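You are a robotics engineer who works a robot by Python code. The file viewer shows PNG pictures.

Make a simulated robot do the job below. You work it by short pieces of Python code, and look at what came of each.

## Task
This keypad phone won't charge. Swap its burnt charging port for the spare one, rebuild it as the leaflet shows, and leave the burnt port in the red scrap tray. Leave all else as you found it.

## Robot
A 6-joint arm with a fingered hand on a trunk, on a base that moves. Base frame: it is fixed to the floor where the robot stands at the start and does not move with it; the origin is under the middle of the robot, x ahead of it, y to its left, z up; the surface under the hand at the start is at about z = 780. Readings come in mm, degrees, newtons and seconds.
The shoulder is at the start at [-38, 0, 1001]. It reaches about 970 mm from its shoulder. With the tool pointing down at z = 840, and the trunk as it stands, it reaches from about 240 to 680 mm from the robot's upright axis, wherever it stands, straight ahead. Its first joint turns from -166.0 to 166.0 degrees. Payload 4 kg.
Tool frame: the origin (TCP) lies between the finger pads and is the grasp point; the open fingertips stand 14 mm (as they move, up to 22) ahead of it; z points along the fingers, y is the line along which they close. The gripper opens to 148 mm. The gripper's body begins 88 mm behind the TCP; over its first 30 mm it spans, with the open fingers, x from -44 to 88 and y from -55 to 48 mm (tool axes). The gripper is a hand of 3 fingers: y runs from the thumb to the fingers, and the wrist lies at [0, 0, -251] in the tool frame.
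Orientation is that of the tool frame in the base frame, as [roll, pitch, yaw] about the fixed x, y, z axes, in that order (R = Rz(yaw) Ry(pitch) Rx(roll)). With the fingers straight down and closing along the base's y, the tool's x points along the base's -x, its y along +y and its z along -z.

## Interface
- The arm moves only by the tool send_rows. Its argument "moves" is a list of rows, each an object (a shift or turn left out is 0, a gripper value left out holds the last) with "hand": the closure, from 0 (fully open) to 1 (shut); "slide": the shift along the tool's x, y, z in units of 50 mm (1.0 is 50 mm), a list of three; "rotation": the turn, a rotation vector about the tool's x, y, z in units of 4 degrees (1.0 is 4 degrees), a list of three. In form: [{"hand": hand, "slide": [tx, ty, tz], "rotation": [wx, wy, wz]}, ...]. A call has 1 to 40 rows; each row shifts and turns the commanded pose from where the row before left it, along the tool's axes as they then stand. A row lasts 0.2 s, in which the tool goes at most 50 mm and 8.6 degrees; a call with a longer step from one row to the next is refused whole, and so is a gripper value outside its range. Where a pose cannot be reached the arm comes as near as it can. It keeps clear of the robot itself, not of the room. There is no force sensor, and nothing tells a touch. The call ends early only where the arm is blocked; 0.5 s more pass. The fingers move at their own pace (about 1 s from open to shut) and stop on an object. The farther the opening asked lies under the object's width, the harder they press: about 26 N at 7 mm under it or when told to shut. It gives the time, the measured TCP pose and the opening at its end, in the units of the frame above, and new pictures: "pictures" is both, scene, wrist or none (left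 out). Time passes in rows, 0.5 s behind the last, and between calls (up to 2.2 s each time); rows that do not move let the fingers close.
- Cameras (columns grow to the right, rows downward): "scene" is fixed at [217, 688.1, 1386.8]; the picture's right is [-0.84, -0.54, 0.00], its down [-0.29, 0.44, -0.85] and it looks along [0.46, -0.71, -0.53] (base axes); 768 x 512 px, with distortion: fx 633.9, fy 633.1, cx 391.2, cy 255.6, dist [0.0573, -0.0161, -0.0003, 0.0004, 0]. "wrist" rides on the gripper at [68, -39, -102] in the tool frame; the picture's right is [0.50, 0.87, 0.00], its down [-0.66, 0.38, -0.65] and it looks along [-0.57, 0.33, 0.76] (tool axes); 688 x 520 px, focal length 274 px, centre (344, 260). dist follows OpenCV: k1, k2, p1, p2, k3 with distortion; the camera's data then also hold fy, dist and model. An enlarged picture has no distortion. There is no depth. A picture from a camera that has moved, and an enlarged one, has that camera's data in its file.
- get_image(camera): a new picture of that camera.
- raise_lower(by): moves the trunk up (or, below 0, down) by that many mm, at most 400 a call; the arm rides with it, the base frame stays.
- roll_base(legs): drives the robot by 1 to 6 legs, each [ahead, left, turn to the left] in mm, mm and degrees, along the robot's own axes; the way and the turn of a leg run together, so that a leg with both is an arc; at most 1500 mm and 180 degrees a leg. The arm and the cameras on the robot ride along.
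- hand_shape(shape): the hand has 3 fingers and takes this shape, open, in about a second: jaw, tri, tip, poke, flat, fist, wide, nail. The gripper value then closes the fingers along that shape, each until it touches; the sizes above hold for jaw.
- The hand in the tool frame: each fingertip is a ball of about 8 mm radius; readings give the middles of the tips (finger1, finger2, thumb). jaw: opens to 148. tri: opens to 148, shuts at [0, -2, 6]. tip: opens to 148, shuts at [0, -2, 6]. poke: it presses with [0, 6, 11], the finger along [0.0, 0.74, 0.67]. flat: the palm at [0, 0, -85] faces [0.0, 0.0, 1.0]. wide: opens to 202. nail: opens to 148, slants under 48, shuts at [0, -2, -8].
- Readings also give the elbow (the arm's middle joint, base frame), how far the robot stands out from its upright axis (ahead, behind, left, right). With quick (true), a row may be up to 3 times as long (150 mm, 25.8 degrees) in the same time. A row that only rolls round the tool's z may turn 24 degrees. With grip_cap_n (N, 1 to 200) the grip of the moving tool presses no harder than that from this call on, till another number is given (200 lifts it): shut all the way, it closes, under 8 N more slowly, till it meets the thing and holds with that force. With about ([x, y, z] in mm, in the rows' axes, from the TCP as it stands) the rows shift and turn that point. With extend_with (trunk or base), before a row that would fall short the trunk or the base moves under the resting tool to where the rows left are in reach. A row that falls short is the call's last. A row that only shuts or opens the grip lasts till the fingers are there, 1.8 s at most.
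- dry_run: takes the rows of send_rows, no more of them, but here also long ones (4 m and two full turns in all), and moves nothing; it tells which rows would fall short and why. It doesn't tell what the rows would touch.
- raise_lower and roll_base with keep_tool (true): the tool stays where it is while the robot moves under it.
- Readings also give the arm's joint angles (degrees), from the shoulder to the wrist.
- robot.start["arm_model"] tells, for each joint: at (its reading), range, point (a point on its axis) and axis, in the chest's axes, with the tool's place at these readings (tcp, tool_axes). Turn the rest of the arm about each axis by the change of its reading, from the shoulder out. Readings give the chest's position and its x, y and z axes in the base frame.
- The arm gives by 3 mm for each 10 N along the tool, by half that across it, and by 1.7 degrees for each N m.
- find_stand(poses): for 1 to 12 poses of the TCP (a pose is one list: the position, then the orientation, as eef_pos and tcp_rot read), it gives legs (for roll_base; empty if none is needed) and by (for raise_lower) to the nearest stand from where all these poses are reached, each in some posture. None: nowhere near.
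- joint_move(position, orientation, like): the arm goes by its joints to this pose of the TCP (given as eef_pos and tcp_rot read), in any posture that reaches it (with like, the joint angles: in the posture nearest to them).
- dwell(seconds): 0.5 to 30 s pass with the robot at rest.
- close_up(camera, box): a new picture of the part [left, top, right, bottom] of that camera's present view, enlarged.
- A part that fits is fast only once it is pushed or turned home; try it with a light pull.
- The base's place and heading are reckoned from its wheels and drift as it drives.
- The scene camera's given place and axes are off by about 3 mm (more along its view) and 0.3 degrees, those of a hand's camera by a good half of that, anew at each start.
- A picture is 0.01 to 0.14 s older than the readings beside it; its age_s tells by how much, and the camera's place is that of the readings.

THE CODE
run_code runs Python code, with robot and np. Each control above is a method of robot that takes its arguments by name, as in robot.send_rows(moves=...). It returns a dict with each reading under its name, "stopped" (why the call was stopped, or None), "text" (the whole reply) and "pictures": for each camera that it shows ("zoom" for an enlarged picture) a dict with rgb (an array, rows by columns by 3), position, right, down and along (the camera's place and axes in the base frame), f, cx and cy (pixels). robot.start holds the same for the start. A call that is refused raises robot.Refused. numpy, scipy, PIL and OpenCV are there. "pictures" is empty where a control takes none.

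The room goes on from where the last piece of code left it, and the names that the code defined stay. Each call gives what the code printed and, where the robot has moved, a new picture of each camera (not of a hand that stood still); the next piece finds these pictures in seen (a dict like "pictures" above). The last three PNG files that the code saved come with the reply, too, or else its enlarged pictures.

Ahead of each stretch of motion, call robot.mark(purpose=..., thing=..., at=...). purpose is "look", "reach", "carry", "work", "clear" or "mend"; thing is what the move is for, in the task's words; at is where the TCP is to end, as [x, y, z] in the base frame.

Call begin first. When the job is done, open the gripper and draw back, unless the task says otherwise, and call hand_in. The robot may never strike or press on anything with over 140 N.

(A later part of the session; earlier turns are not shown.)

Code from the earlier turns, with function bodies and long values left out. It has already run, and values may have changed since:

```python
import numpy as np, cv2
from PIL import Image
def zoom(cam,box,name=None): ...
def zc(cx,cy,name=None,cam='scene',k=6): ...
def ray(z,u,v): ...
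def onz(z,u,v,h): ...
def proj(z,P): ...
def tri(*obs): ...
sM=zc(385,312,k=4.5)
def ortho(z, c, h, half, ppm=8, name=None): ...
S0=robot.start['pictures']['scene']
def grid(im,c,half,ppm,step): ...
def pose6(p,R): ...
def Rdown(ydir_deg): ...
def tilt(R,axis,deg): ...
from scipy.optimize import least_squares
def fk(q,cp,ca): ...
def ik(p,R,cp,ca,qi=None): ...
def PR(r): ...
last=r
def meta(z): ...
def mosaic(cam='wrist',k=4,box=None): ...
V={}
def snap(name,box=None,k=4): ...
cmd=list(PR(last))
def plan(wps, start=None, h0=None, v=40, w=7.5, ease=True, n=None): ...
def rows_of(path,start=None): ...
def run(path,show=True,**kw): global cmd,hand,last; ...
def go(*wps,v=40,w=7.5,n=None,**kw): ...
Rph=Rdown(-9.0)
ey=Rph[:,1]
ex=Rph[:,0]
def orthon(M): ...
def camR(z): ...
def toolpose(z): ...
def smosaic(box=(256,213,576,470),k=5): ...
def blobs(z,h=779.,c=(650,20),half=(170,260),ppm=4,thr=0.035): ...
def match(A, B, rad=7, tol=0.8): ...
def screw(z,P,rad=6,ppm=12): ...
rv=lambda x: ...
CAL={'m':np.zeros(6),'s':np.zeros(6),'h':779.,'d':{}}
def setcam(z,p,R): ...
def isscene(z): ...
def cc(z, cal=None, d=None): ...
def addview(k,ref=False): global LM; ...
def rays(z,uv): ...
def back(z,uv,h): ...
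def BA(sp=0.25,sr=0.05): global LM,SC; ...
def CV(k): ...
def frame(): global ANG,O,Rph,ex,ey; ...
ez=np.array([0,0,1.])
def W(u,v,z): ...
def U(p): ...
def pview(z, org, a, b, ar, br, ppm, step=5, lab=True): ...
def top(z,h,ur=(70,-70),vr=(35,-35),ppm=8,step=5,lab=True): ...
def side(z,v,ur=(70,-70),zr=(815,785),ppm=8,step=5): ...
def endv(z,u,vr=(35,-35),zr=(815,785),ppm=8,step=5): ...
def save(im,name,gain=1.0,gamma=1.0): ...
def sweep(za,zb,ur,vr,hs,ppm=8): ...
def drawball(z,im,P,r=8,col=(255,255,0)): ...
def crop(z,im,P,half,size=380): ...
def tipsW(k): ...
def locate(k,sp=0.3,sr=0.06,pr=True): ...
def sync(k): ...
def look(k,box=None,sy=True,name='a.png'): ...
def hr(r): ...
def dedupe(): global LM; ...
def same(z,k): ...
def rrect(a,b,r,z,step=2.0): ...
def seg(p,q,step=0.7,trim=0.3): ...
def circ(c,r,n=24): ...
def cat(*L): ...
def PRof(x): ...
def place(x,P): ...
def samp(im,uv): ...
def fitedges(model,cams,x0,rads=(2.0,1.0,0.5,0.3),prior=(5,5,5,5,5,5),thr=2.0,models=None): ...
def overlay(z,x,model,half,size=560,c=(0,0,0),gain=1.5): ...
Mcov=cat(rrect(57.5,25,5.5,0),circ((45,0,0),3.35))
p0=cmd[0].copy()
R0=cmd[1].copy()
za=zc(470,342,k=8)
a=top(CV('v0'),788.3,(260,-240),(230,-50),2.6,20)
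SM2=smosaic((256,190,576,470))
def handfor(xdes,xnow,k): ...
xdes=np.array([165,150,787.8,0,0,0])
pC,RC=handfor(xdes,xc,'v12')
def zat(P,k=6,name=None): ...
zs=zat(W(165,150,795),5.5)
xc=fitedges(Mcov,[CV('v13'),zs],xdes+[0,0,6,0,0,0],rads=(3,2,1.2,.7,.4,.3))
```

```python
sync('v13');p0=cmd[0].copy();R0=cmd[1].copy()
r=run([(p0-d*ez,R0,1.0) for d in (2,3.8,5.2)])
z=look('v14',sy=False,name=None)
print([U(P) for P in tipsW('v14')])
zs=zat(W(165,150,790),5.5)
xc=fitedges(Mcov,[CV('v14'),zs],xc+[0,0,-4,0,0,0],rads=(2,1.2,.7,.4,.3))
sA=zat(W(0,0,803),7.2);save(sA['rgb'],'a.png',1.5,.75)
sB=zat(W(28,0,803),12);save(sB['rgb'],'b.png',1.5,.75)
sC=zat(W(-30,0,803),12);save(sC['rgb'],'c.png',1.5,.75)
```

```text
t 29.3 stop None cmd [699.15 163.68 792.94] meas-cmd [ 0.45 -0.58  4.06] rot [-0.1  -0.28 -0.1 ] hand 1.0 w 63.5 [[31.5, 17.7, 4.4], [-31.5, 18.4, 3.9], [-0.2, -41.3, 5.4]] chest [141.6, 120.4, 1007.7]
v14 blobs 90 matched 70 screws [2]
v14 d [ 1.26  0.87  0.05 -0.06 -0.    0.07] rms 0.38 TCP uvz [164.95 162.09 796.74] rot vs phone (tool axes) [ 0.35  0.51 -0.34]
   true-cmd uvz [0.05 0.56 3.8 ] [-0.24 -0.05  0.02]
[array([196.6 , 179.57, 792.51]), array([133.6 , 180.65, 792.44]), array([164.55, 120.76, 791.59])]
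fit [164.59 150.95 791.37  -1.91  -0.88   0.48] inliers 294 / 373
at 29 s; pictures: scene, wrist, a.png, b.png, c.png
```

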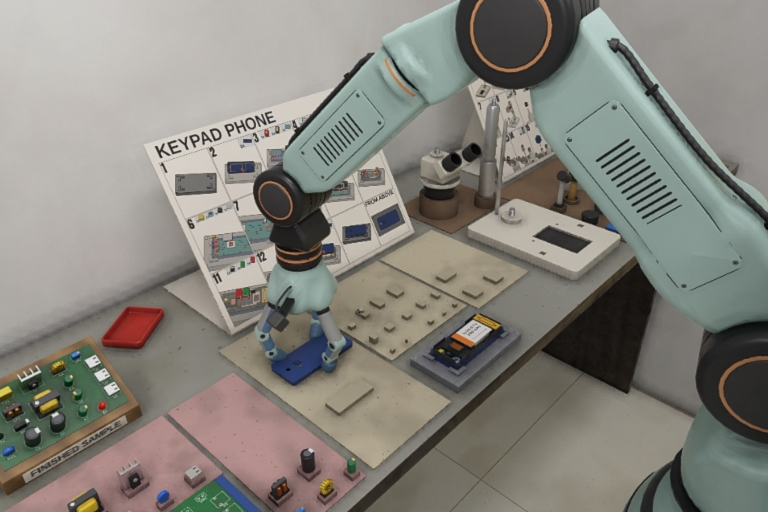

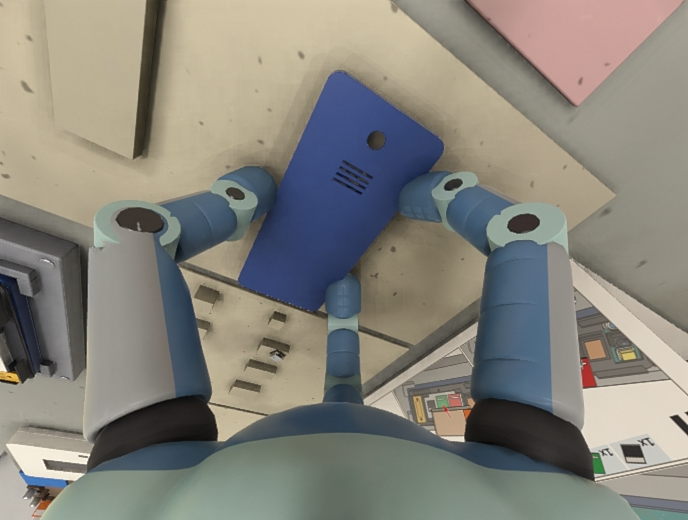

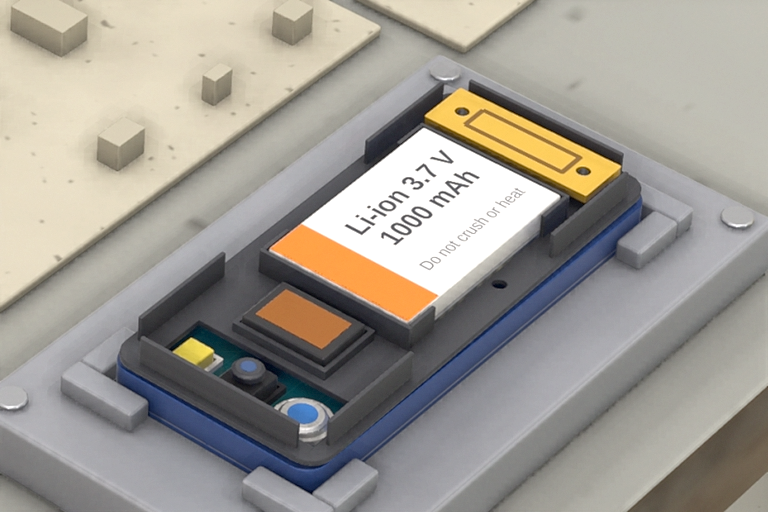

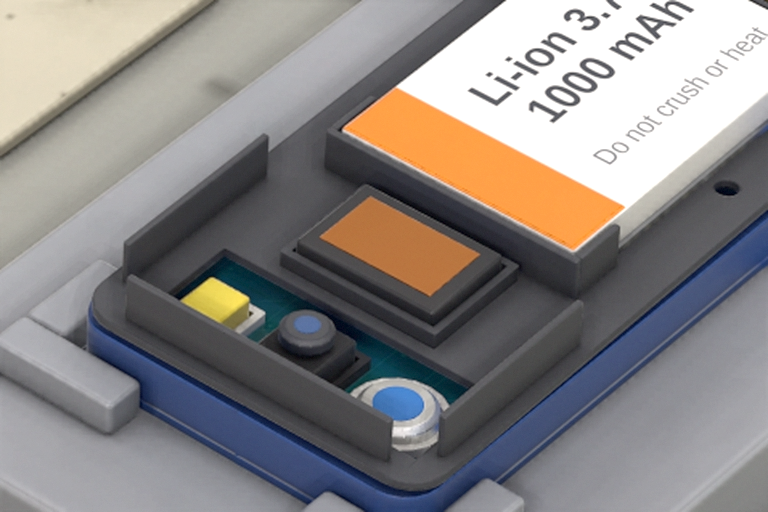

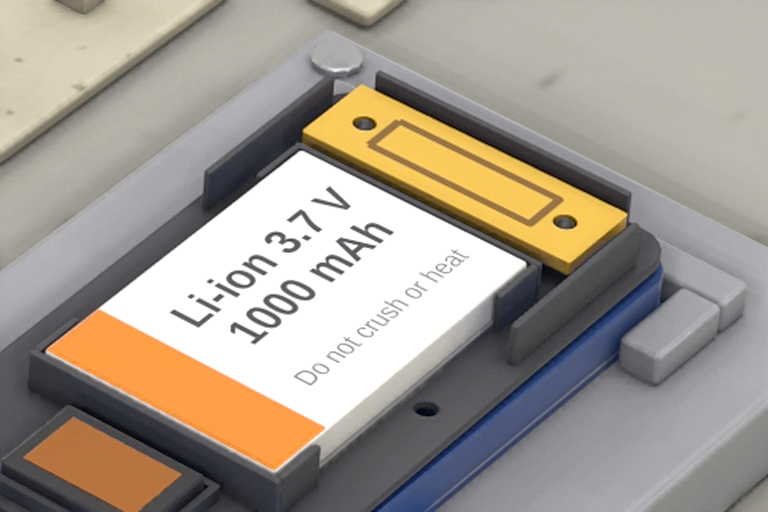

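```python
R0=cmd[1].copy();p1=cmd[0]+4.6*ez
robot.mark(purpose='clear',thing='back cover',at=list(p1+30*ez))
r=run([(p1,R0,1.0),(p1,R0,hr(49)),(p1,R0,hr(49))]+plan([(p1+20*ez,R0,hr(49),10)],start=(p1,R0),h0=hr(49),ease=False))
tgt=W(0,11,838)
robot.mark(purpose='reach',thing='midframe',at=list(tgt))
r=go((W(145,143,842),Rph,hr(49),30),(W(20,25,850),Rph,hr(49),40),(tgt,Rph,hr(49),25))
z=look('v15')
zs=zat(W(165,150,790),5.5)
xcov=fitedges(Mcov,[zs],[164.6,150.9,787.8,0,0,0.5],rads=(2,1.2,.7,.4,.3),prior=(5,5,.05,.05,.05,5))
save(top(CV('v15'),801.8,ppm=9),'b.png',1.4,.7)
save(top(sA,801.8,ppm=9),'c.png',1.4,.7)
```

```text
t 31.3 stop None cmd [699.15 163.68 817.54] meas-cmd [-0.65 -2.18  0.46] rot [-0.07 -0.08 -0.1 ] hand 0.443 w 82.7 [[42.3, 23.7, 5.4], [-43.4, 25.6, 6.9], [-0.2, -49.8, 6.3]] chest [142.1, 120.4, 1007.6]
t 33.6 stop None cmd [523.31  26.08 838.  ] meas-cmd [-1.31 -1.18 -0.4 ] rot [-0.13 -0.18 -0.03] hand 0.443 w 82.7 [[41.6, 24.9, 4.6], [-43.4, 25.6, 6.9], [-0.2, -49.8, 6.3]] chest [142.2, 120.5, 1007.6]
v15 blobs 130 matched 127 screws [0, 2, 3]
v15 d [ 0.63 -1.02  0.34  0.02 -0.05  0.02] rms 0.13 TCP uvz [ -1.11  10.28 837.17] rot vs phone (tool axes) [-0.11  0.04 -0.02]
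   true-cmd uvz [-1.11 -0.72 -0.83] [-0.11  0.04 -0.02]
fit [164.31 149.47 787.81  -0.07  -0.16   0.25] inliers 209 / 210
at 34 s; pictures: scene, wrist, a.png, b.png, c.png
```

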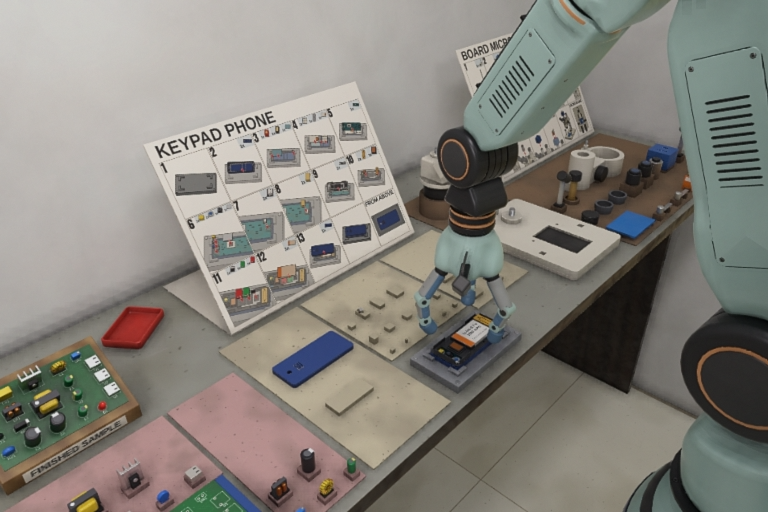

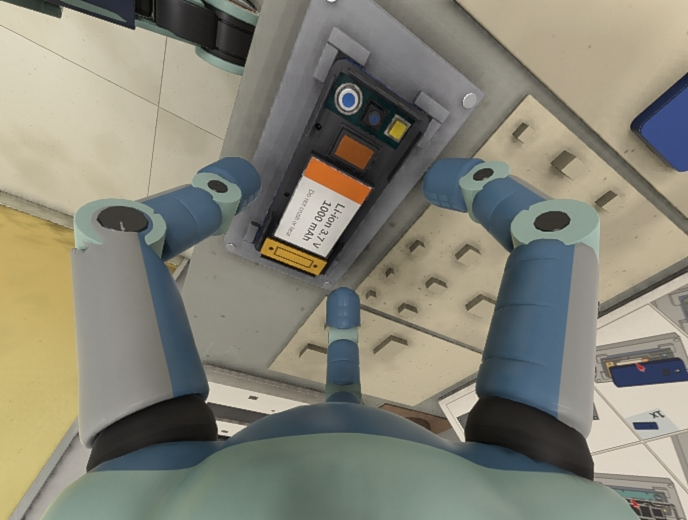

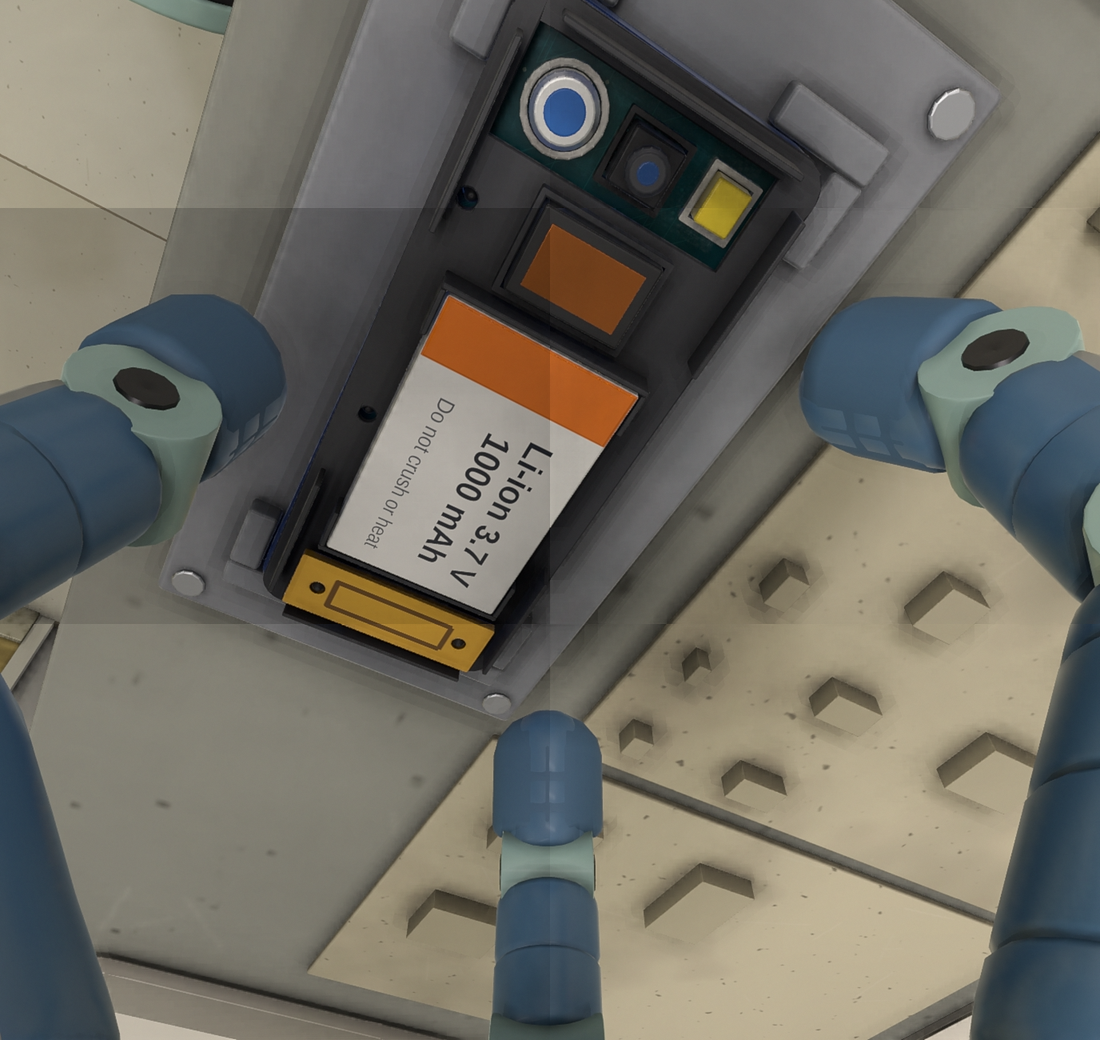

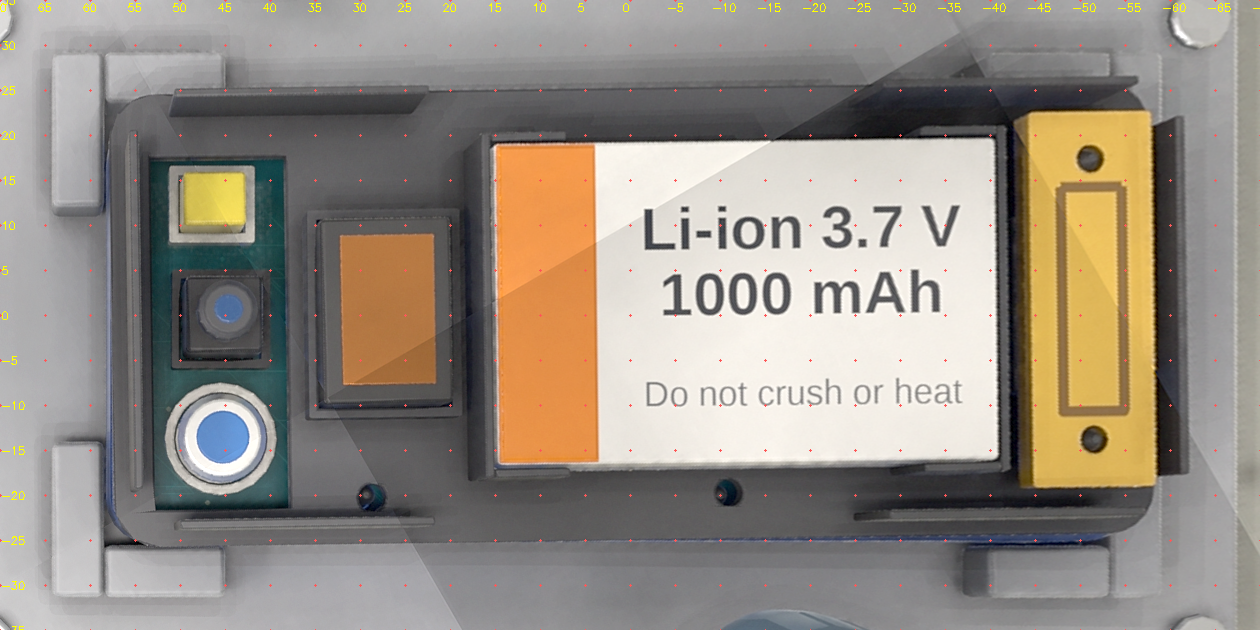

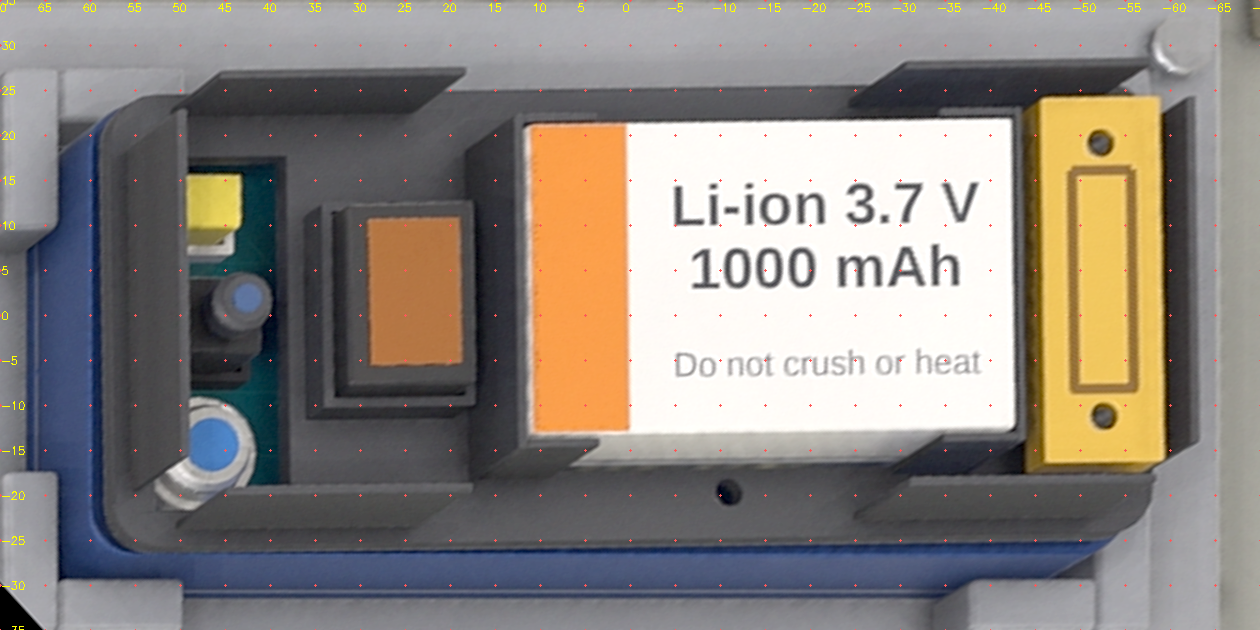

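```python
z15=CV('v15');hs=np.arange(799,811,.1)
for nm,ur,vr in [('battery',(-5,-38),(12,-10)),('speaker',(31,22),(9,-7)),('antenna',(-46,-54),(19,-15)),('hole',(-8,-14),(-17.5,-23)),('window',(41,36),(18,13))]:
    print(nm,sweep(z15,sA,ur,vr,hs))
save(np.vstack([top(z15,807.3,(20,-60),(26,-26),12),top(sA,807.3,(20,-60),(26,-26),12)]),'b.png',1.2,.8)
sync('v15')
robot.mark(purpose='reach',thing='midframe',at=list(W(0,10.6,811)))
r=go((W(0,10.6,813.3),Rph,hr(48)),v=10)
z=look('v16')
print([U(P) for P in tipsW('v16')])
za=zat(W(5,-10,800),8);save(za['rgb'],'c.png',1.5,.75)
```

```text
battery (807.9, 0.98)
speaker (806.1, 0.94)
antenna (806.2, 0.96)
hole (801.9, 0.86)
window (801.9, 0.9)
t 34.6 stop None cmd [522.91  26.15 813.3 ] meas-cmd [1.69 0.45 1.7 ] rot [-0.15 -0.28 -0.03] hand 0.456 w 81.8 [[42.0, 23.6, 6.7], [-41.7, 24.8, 6.1], [0.3, -49.5, 5.7]] chest [142.1, 120.5, 1007.6]
v16 blobs 134 matched 130 screws [0, 2]
v16 d [ 0.34  0.15  0.38  0.11 -0.05  0.2 ] rms 0.16 TCP uvz [  0.05  10.49 813.94] rot vs phone (tool axes) [-0.11  0.03 -0.03]
   true-cmd uvz [ 0.05 -0.11  0.64] [-0.11  0.03 -0.03]
[array([ 42.07,  34.09, 807.31]), array([-41.63,  35.32, 807.87]), array([  0.33, -39.  , 808.14])]
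at 35 s; pictures: scene, wrist, b.png, a.png, c.png
```

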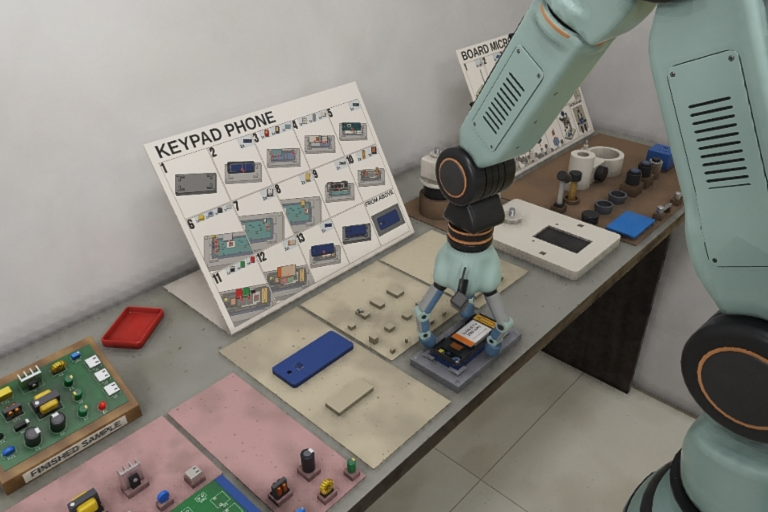

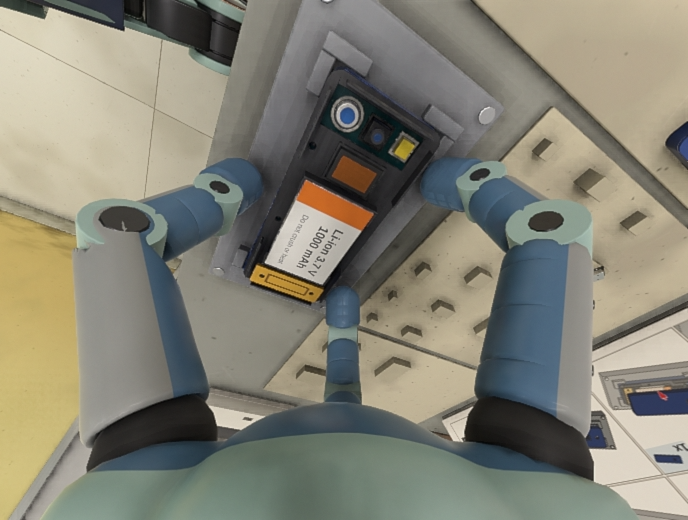

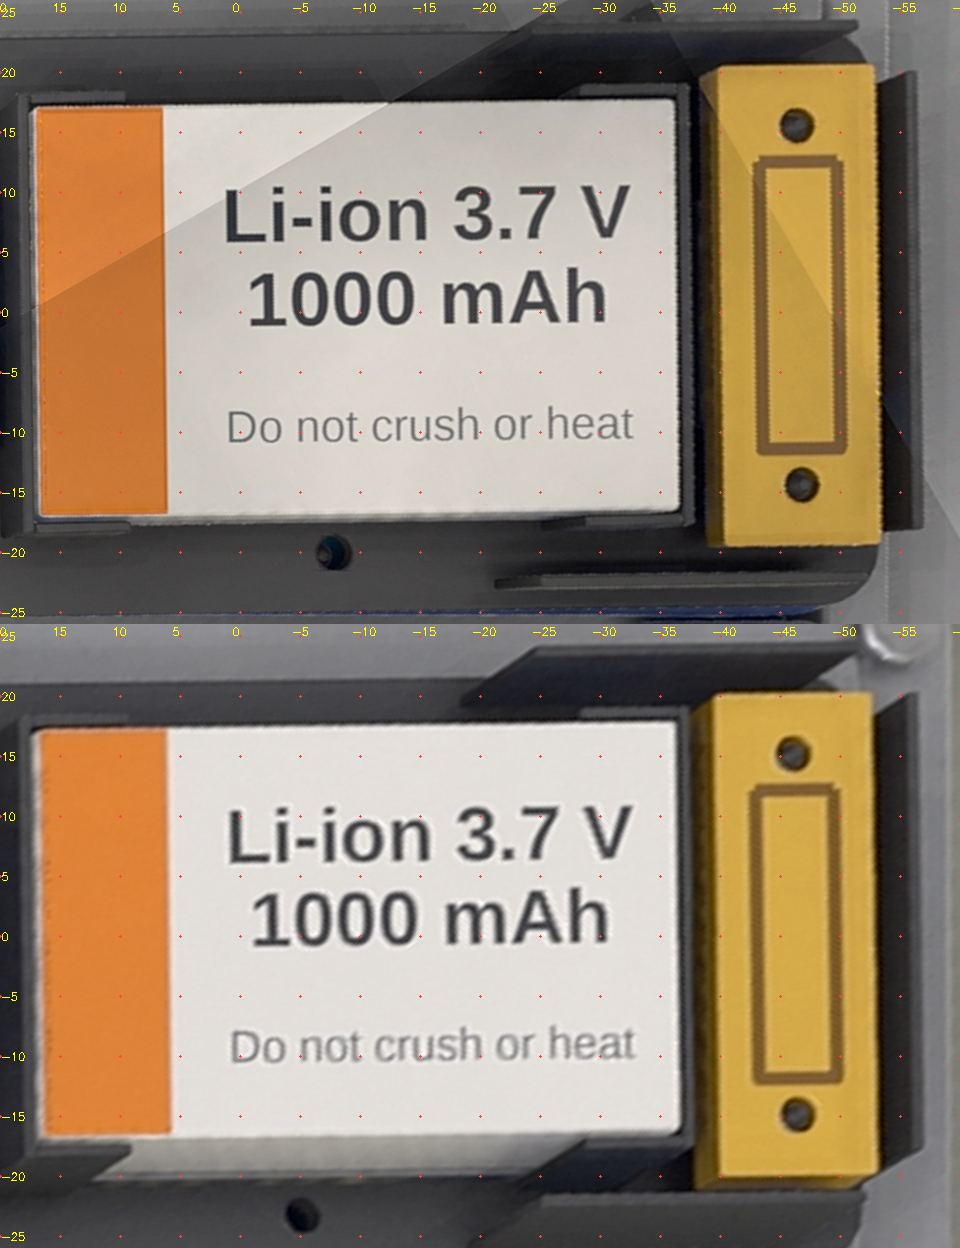

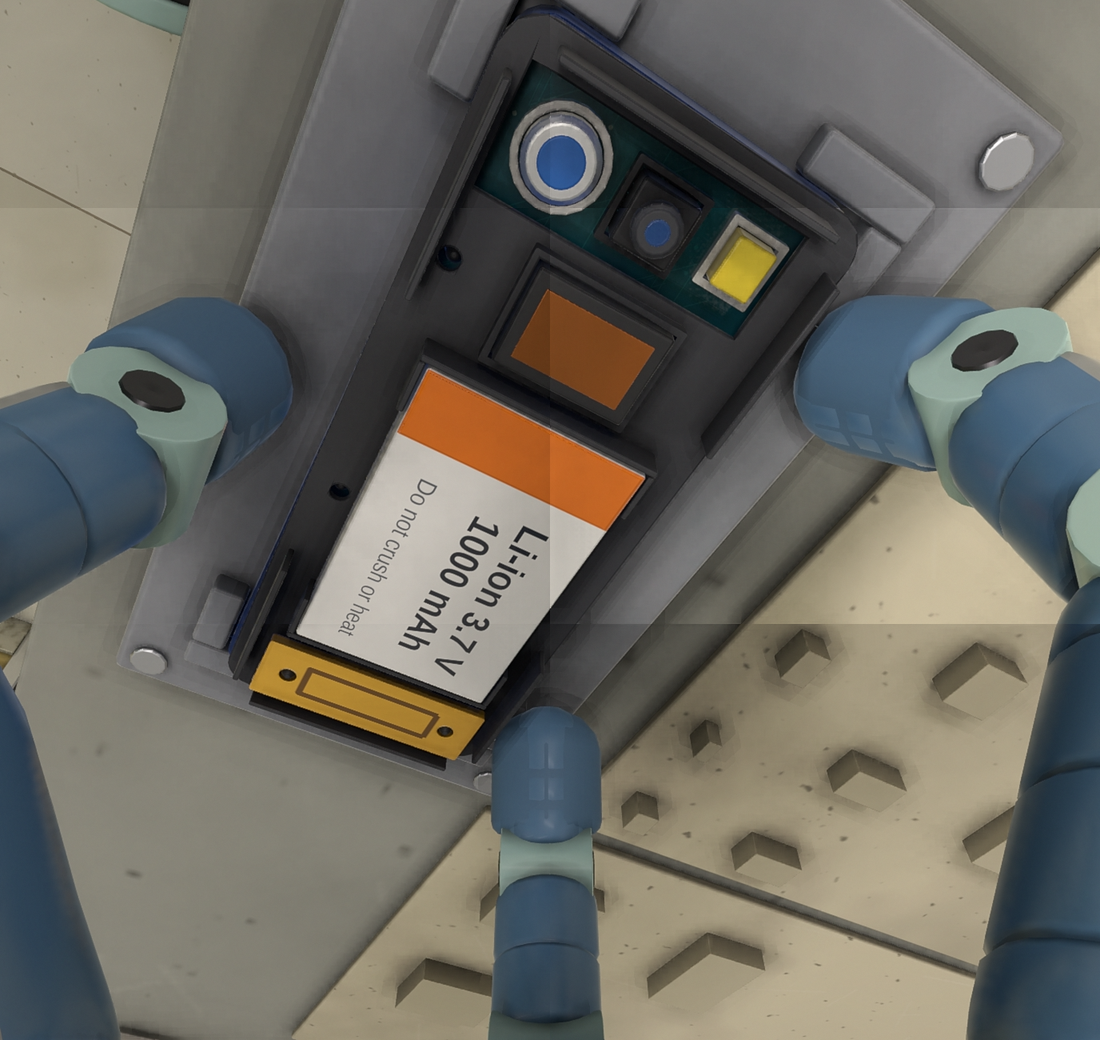

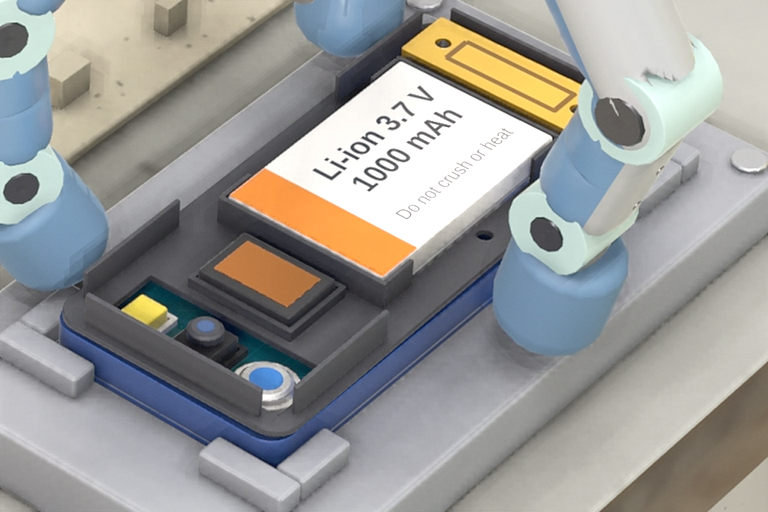

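```python
def rect(u0,u1,v0,v1,z,step=.7,trim=.6): return cat(seg((u0,v0,z),(u1,v0,z),step,trim),seg((u0,v1,z),(u1,v1,z),step,trim),seg((u0,v0,z),(u0,v1,z),step,trim),seg((u1,v0,z),(u1,v1,z),step,trim))
Mbat=cat(rect(-37,17,-17,17,6.0,1.2,1),seg((6.1,-16,6),(6.1,16,6),1.2))
xm=fitedges(Mbat,[CV('v15'),CV('v16'),sA],[0,0.2,801.9,0,0,0.6],rads=(.8,.5,.3))
def ptop(z,x,h,ur,vr,ppm,step=5):
    p,R=PRof(x);return pview(cc(z),p+h*(R@ez),R@ex,R@ey,ur,vr,ppm,step)
save(ptop(CV('v16'),xm,0,(62,-62),(29,-29),10),'a.png',2.2,.7)
save(ptop(CV('v16'),xm,4.25,(62,-62),(29,-29),10),'b.png',1.4,.7)
save(ptop(sA,xm,0,(62,-62),(29,-29),10),'c.png',2.2,.7)
```

```text
fit [  0.5    0.14 801.75  -0.44   0.92   0.98] inliers 481 / 513
at 35 s; pictures: a.png, b.png, c.png
```

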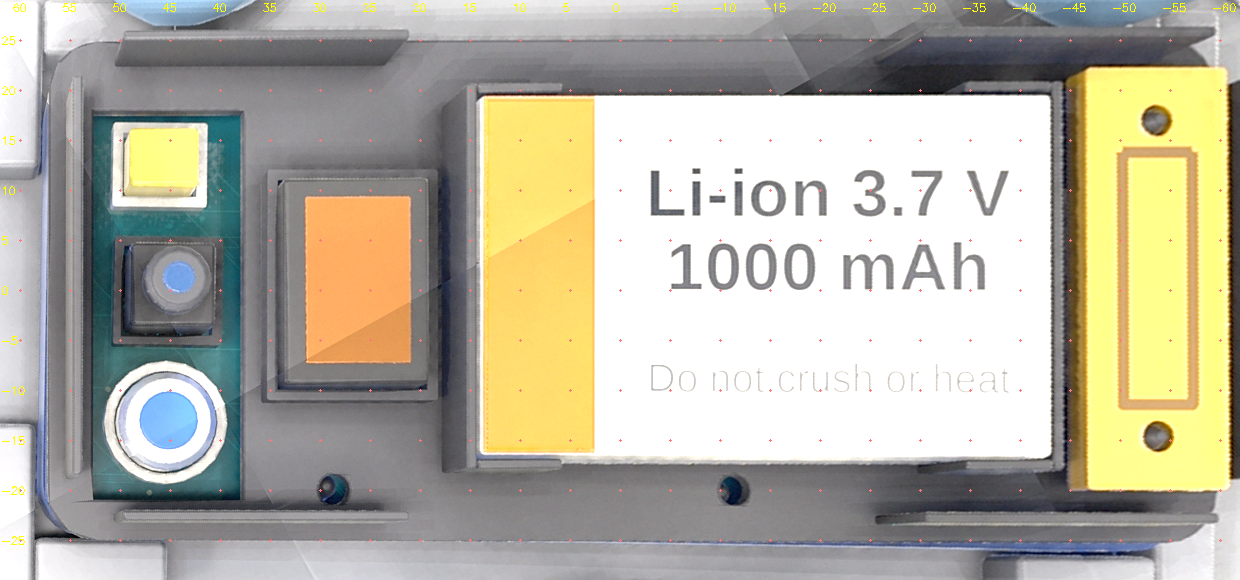

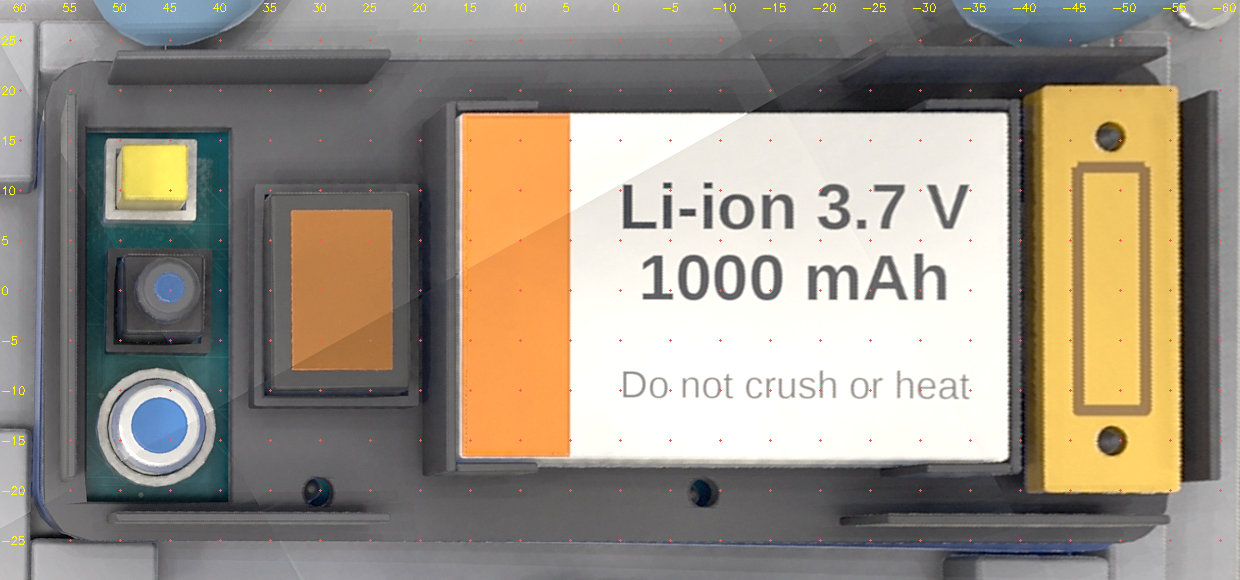

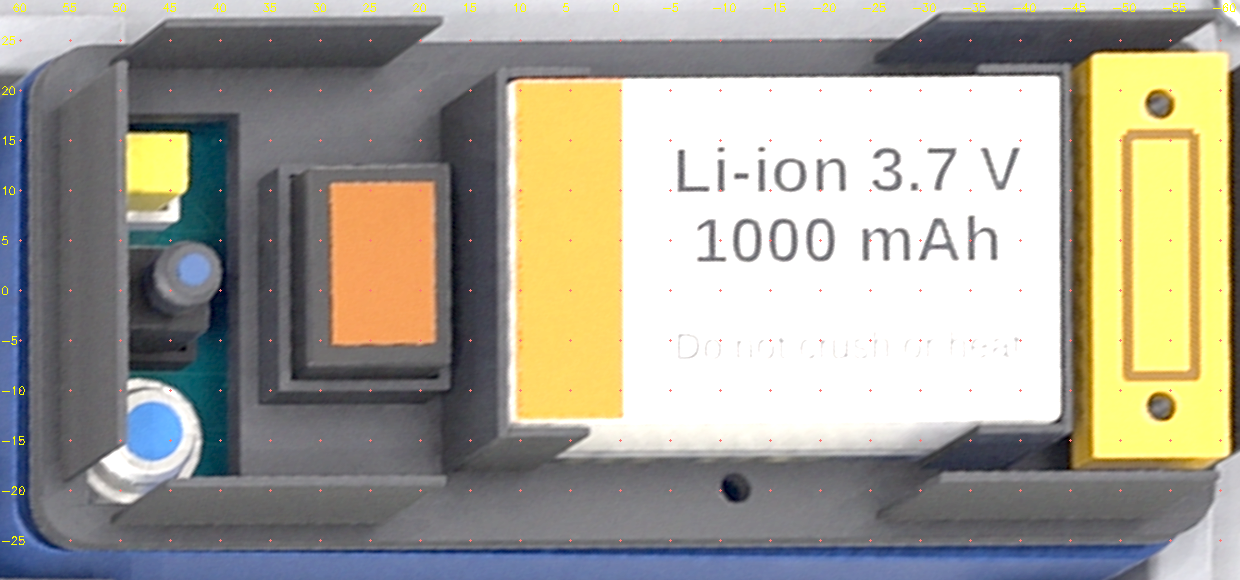

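```python
sync('v16');pg=W(0,10.6,811.1);Rg=rv(0.6*ez)@Rph
r=run([(pg+1.2*ez,Rg,hr(46.5)),(pg,Rg,hr(45)),(pg,Rg,1.0),(pg,Rg,1.0),(pg,Rg,1.0)],grip_cap_n=4)
z=look('v17',sy=False)
print([U(P) for P in tipsW('v17')])
za=zat(W(5,-5,800),7);save(za['rgb'],'c.png',1.5,.75)
def mktemp(z,x,patches,ppm=6,sig=0.25):
    T=[]
    for (u0,u1,v0,v1,h) in patches:
        A,B=np.meshgrid(np.arange(u0,u1,1/ppm),np.arange(v0,v1,1/ppm));P=np.stack([A,B,0*A+h],-1);T.append((P,feat(z,x,P,ppm,sig)))
    return T
def feat(z,x,P,ppm=6,sig=0.25):
    if 'g' not in z: z['g']=np.log(cv2.GaussianBlur(z['rgb'].astype(np.float32),(0,0),0.8)+12)
    uv=proj(z,place(x,P.reshape(-1,3))).reshape(*P.shape[:2],2)
    g=cv2.remap(z['g'],uv[...,0].astype(np.float32),uv[...,1].astype(np.float32),cv2.INTER_CUBIC,borderMode=cv2.BORDER_REPLICATE)
    return cv2.GaussianBlur(g,(0,0),sig*ppm)-cv2.GaussianBlur(g,(0,0),3*sig*ppm)
def track(ref,xr,patches,cams,x0,sigs=(1.0,0.5,0.25),ppm=5,prior=(5,5,5,5,5,5),pr=True):
    x=np.array(x0,float);x0=x.copy();cams=[dict(c) for c in cams];ref=dict(ref)
    for sig in sigs:
        T=mktemp(ref,xr,patches,ppm,sig);sd=np.sqrt(np.mean(np.concatenate([t.ravel() for _,t in T])**2))
        def f(x): return np.concatenate([((feat(z,x,P,ppm,sig)-t)/sd)[::2,::2].ravel() for z in cams for P,t in T]+[(x-x0)/np.array(prior)*3])
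        def jac(x):
            return np.stack([(f(x+d)-f(x-d))/0.16 for d in np.eye(6)*0.08],1)
        s=least_squares(f,x,jac=jac,loss='cauchy',f_scale=0.7,max_nfev=14);x=s.x
    if pr: print('track',x,'med',round(float(np.median(abs(s.fun))),3),'rms',round(float(np.sqrt((s.fun**2).mean())),2))
    return x
xm0=np.array([0,0.1,801.9,0,0,0.65]);REFm=CV('v16')
PATm=[(-35,12,-14,14,6.0),(21.5,34,-9,9,4.2),(-52.5,-42.5,-18,18,4.3)]
x=track(REFm,xm0,PATm,[CV('v15')],xm0);x=track(REFm,xm0,PATm,[sA],xm0,prior=(5,5,.05,.05,.05,5))
xm=track(REFm,xm0,PATm,[CV('v17'),za],xm0)
```

```text
t 36.7 stop None cmd [522.91  26.15 811.1 ] meas-cmd [1.29 0.15 0.6 ] rot [-0.13 -0.18 -0.13] hand 1.0 w 65.3 [[31.5, 20.3, 4.7], [-31.9, 20.4, 5.7], [-0.5, -43.2, 5.5]] chest [142.3, 120.4, 1007.6]
v17 blobs 133 matched 128 screws [0, 2]
v17 d [ 0.38 -0.2  -0.62  0.05  0.03  0.02] rms 0.15 TCP uvz [  0.44  11.12 810.82] rot vs phone (tool axes) [-0.16  0.04 -0.48]
   true-cmd uvz [ 0.44  0.52 -0.28] [-0.16  0.04  0.12]
[array([ 32.11,  31.16, 806.19]), array([-31.29,  31.8 , 805.15]), array([ -0.42, -32.06, 805.19])]
track [  0.04   0.08 801.93  -0.02   0.07   0.66] med 0.026 rms 0.1
track [  0.06   0.1  801.9   -0.1    0.02   0.73] med 0.042 rms 0.29
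track [  0.37  -0.71 802.15  -0.01   0.07   0.11] med 0.036 rms 0.3
at 37 s; pictures: scene, wrist, a.png, c.png
```

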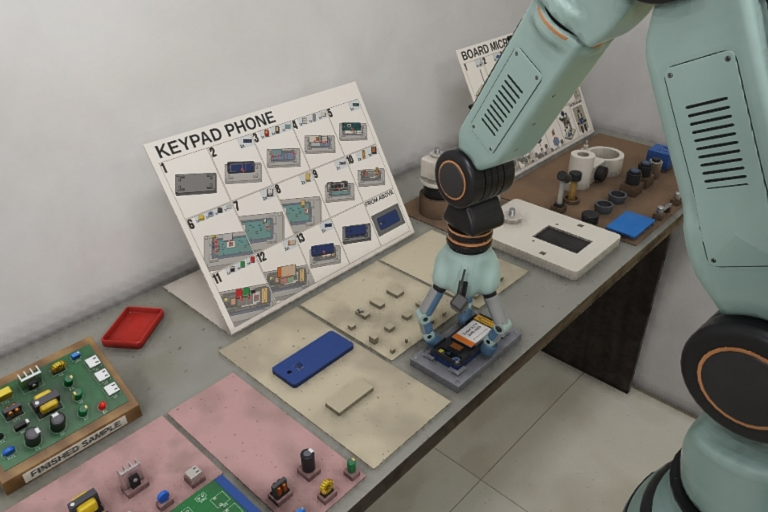

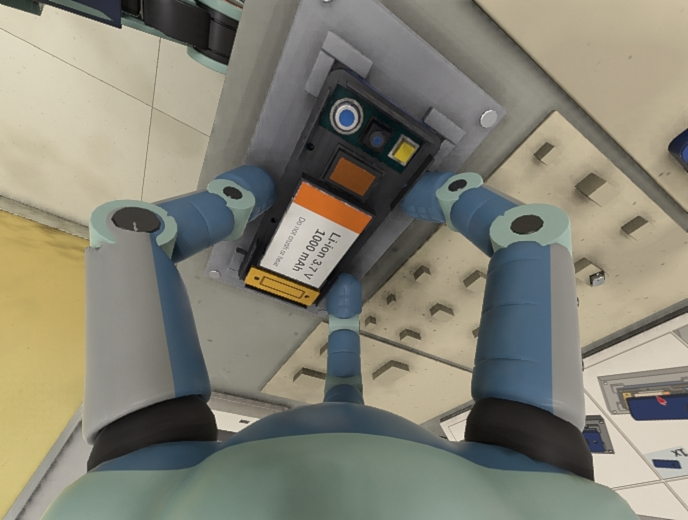

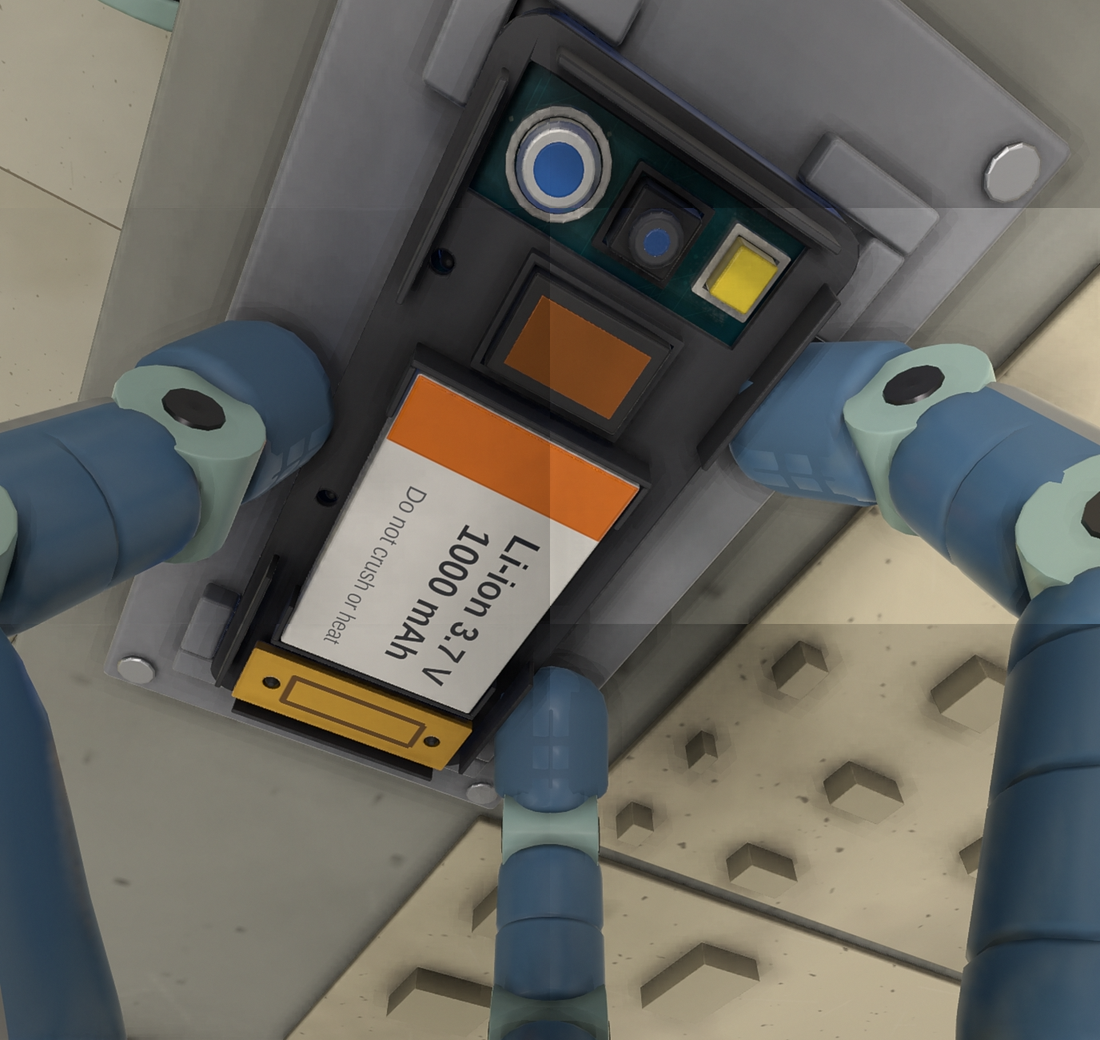

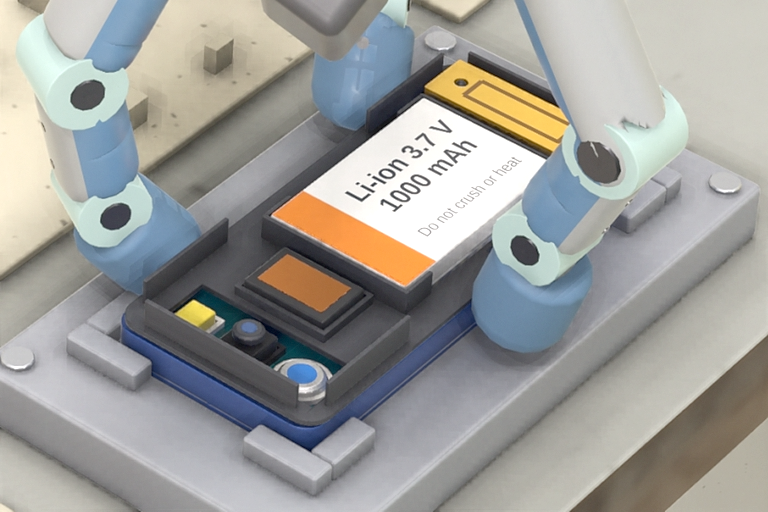

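```python
sync('v17');p0=cmd[0].copy();R0=cmd[1].copy()
robot.mark(purpose='work',thing='midframe',at=list(p0+9*ez))
r=run([(p0+d*ez,R0,1.0) for d in (1,2.5,4.5,7,9)])
z=look('v18',sy=False)
print([U(P) for P in tipsW('v18')])
za=zat(W(5,-5,803),7);save(za['rgb'],'c.png',1.5,.75)
xm=track(REFm,xm0,PATm,[CV('v18')],xm+[0,0,U(z['tp'])[2]-810.82,0,0,0],sigs=(1.5,1,.5,.25))
```

```text
t 38.2 stop None cmd [523.49  26.5  819.82] meas-cmd [-0.49 -0.2  -0.52] rot [-0.23  0.1  -0.02] hand 1.0 w 53.8 [[25.2, 16.2, 5.0], [-25.7, 15.9, 5.0], [0.0, -37.0, 6.2]] chest [142.2, 120.5, 1007.6]
v18 blobs 141 matched 139 screws [0, 2]
v18 d [ 0.6  -0.33 -0.99  0.02  0.09 -0.02] rms 0.17 TCP uvz [  0.58  10.5  819.89] rot vs phone (tool axes) [-0.06  0.03 -0.49]
   true-cmd uvz [ 0.15 -0.62  0.07] [ 0.11 -0.01 -0.01]
[array([ 25.93,  26.48, 814.91]), array([-24.98,  26.62, 814.89]), array([  0.27, -26.5 , 813.65])]
track [ -3.08  -2.87 799.61  -4.79 -11.53  -1.31] med 0.218 rms 1.31
at 46 s; pictures: scene, wrist, a.png, c.png
```

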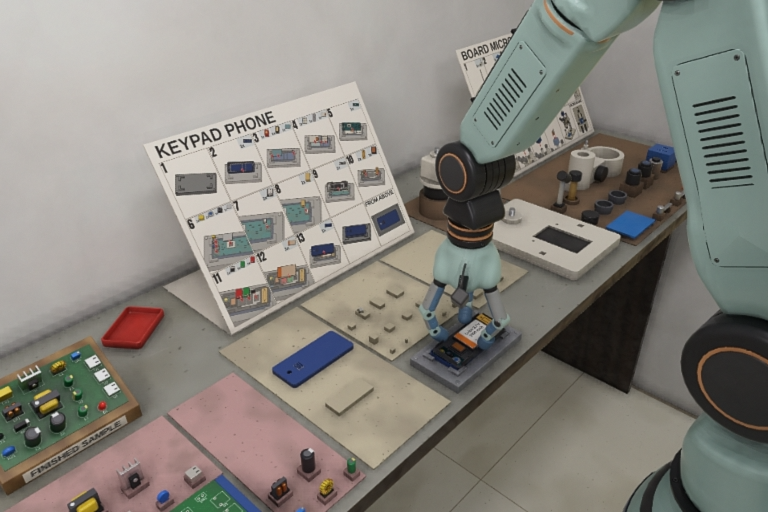

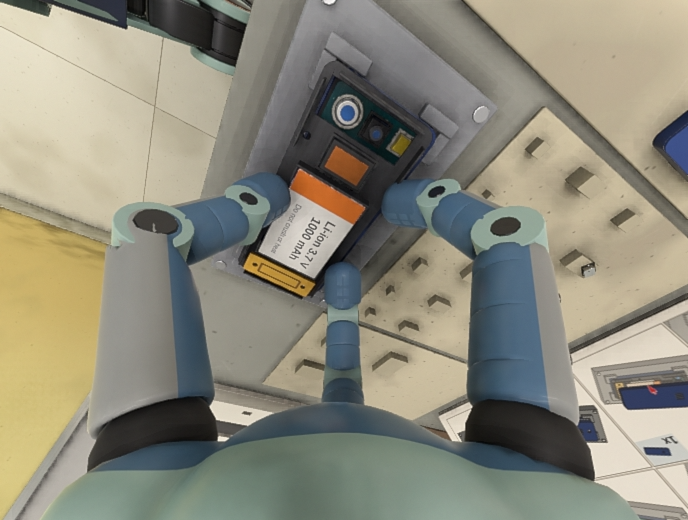

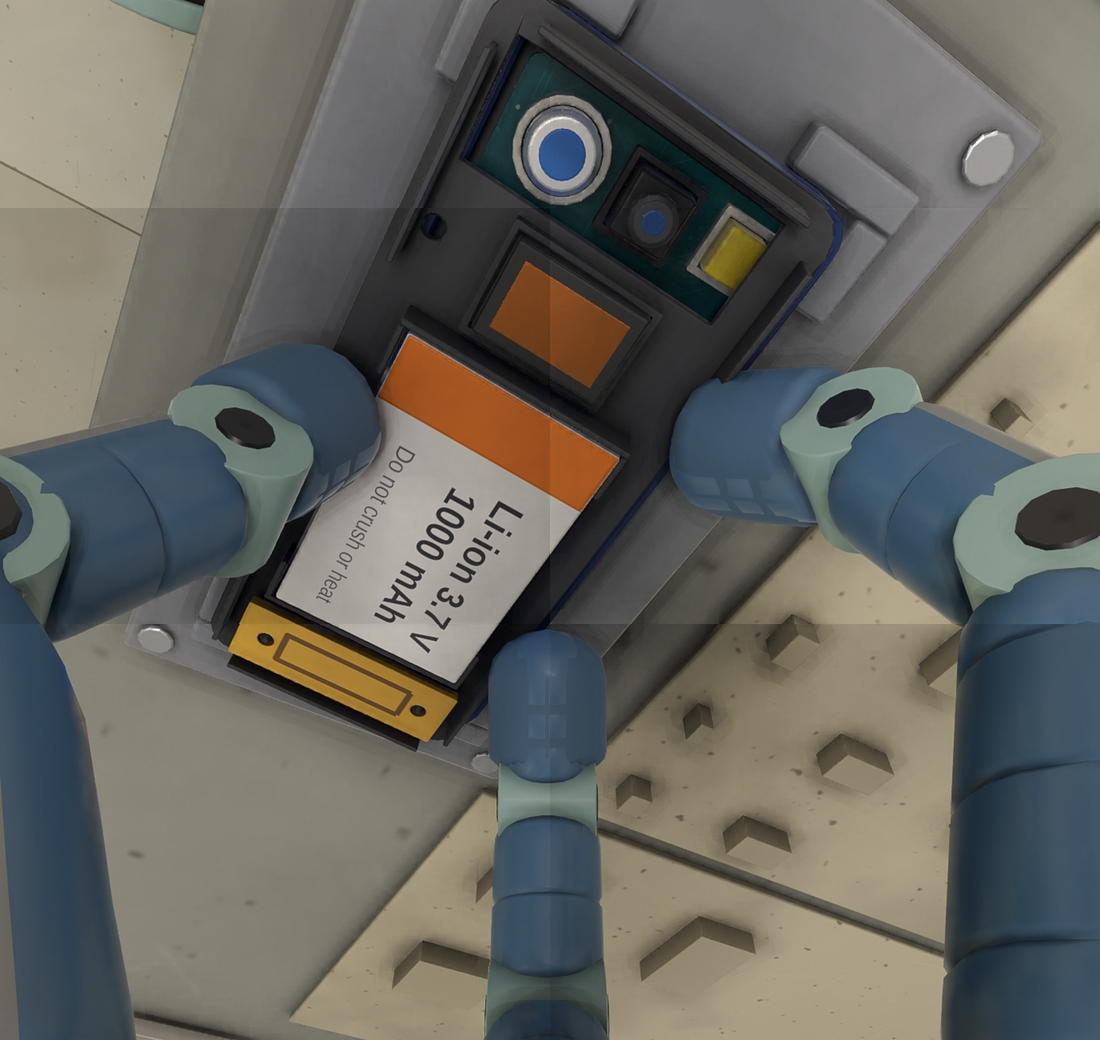

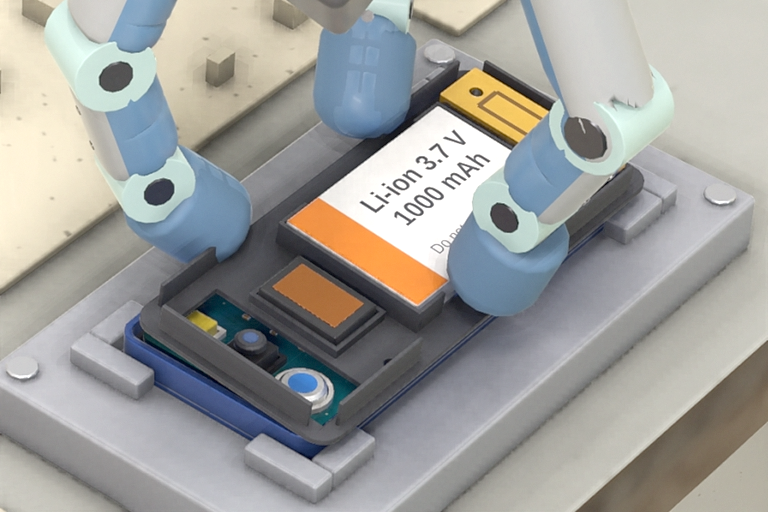

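```python
def fresh():
    global last
    last=robot.get_image(camera='wrist')
    print(last['text'])
fresh()
snap('v19');z=locate('v19')
za=zat(W(5,-5,803),7);save(za['rgb'],'c.png',1.5,.75)
Image.fromarray(z['rgb'][260:1560,688:2064]).resize((1100,1040),Image.LANCZOS).save('a.png')
for x0 in ([0,-3,803,0,0,0],[0,-3,804,5,0,0],[0,-3,804,-5,0,0]):
    xm=track(REFm,xm0,PATm,[CV('v19'),za],x0,sigs=(2,1,.5,.25))
save(np.vstack([side(za,-28,(65,-65),(825,788),8),endv(za,57.5,vr=(65,-65),zr=(825,788),ppm=8)]),'b.png',1.6,.7)
```

```text
taken
v19 blobs 139 matched 135 screws [0, 2, 3]
v19 d [-0.    0.72  0.15  0.01 -0.   -0.01] rms 0.61 TCP uvz [  0.63  10.63 819.98] rot vs phone (tool axes) [-0.03  0.   -0.47]
track [  0.58  -3.69 803.7   -5.8    0.11  -0.52] med 0.074 rms 0.45
track [  0.58  -3.69 803.7   -5.8    0.11  -0.52] med 0.074 rms 0.45
track [  0.58  -3.69 803.7   -5.8    0.11  -0.52] med 0.074 rms 0.45
at 56 s; pictures: c.png, a.png, b.png
```

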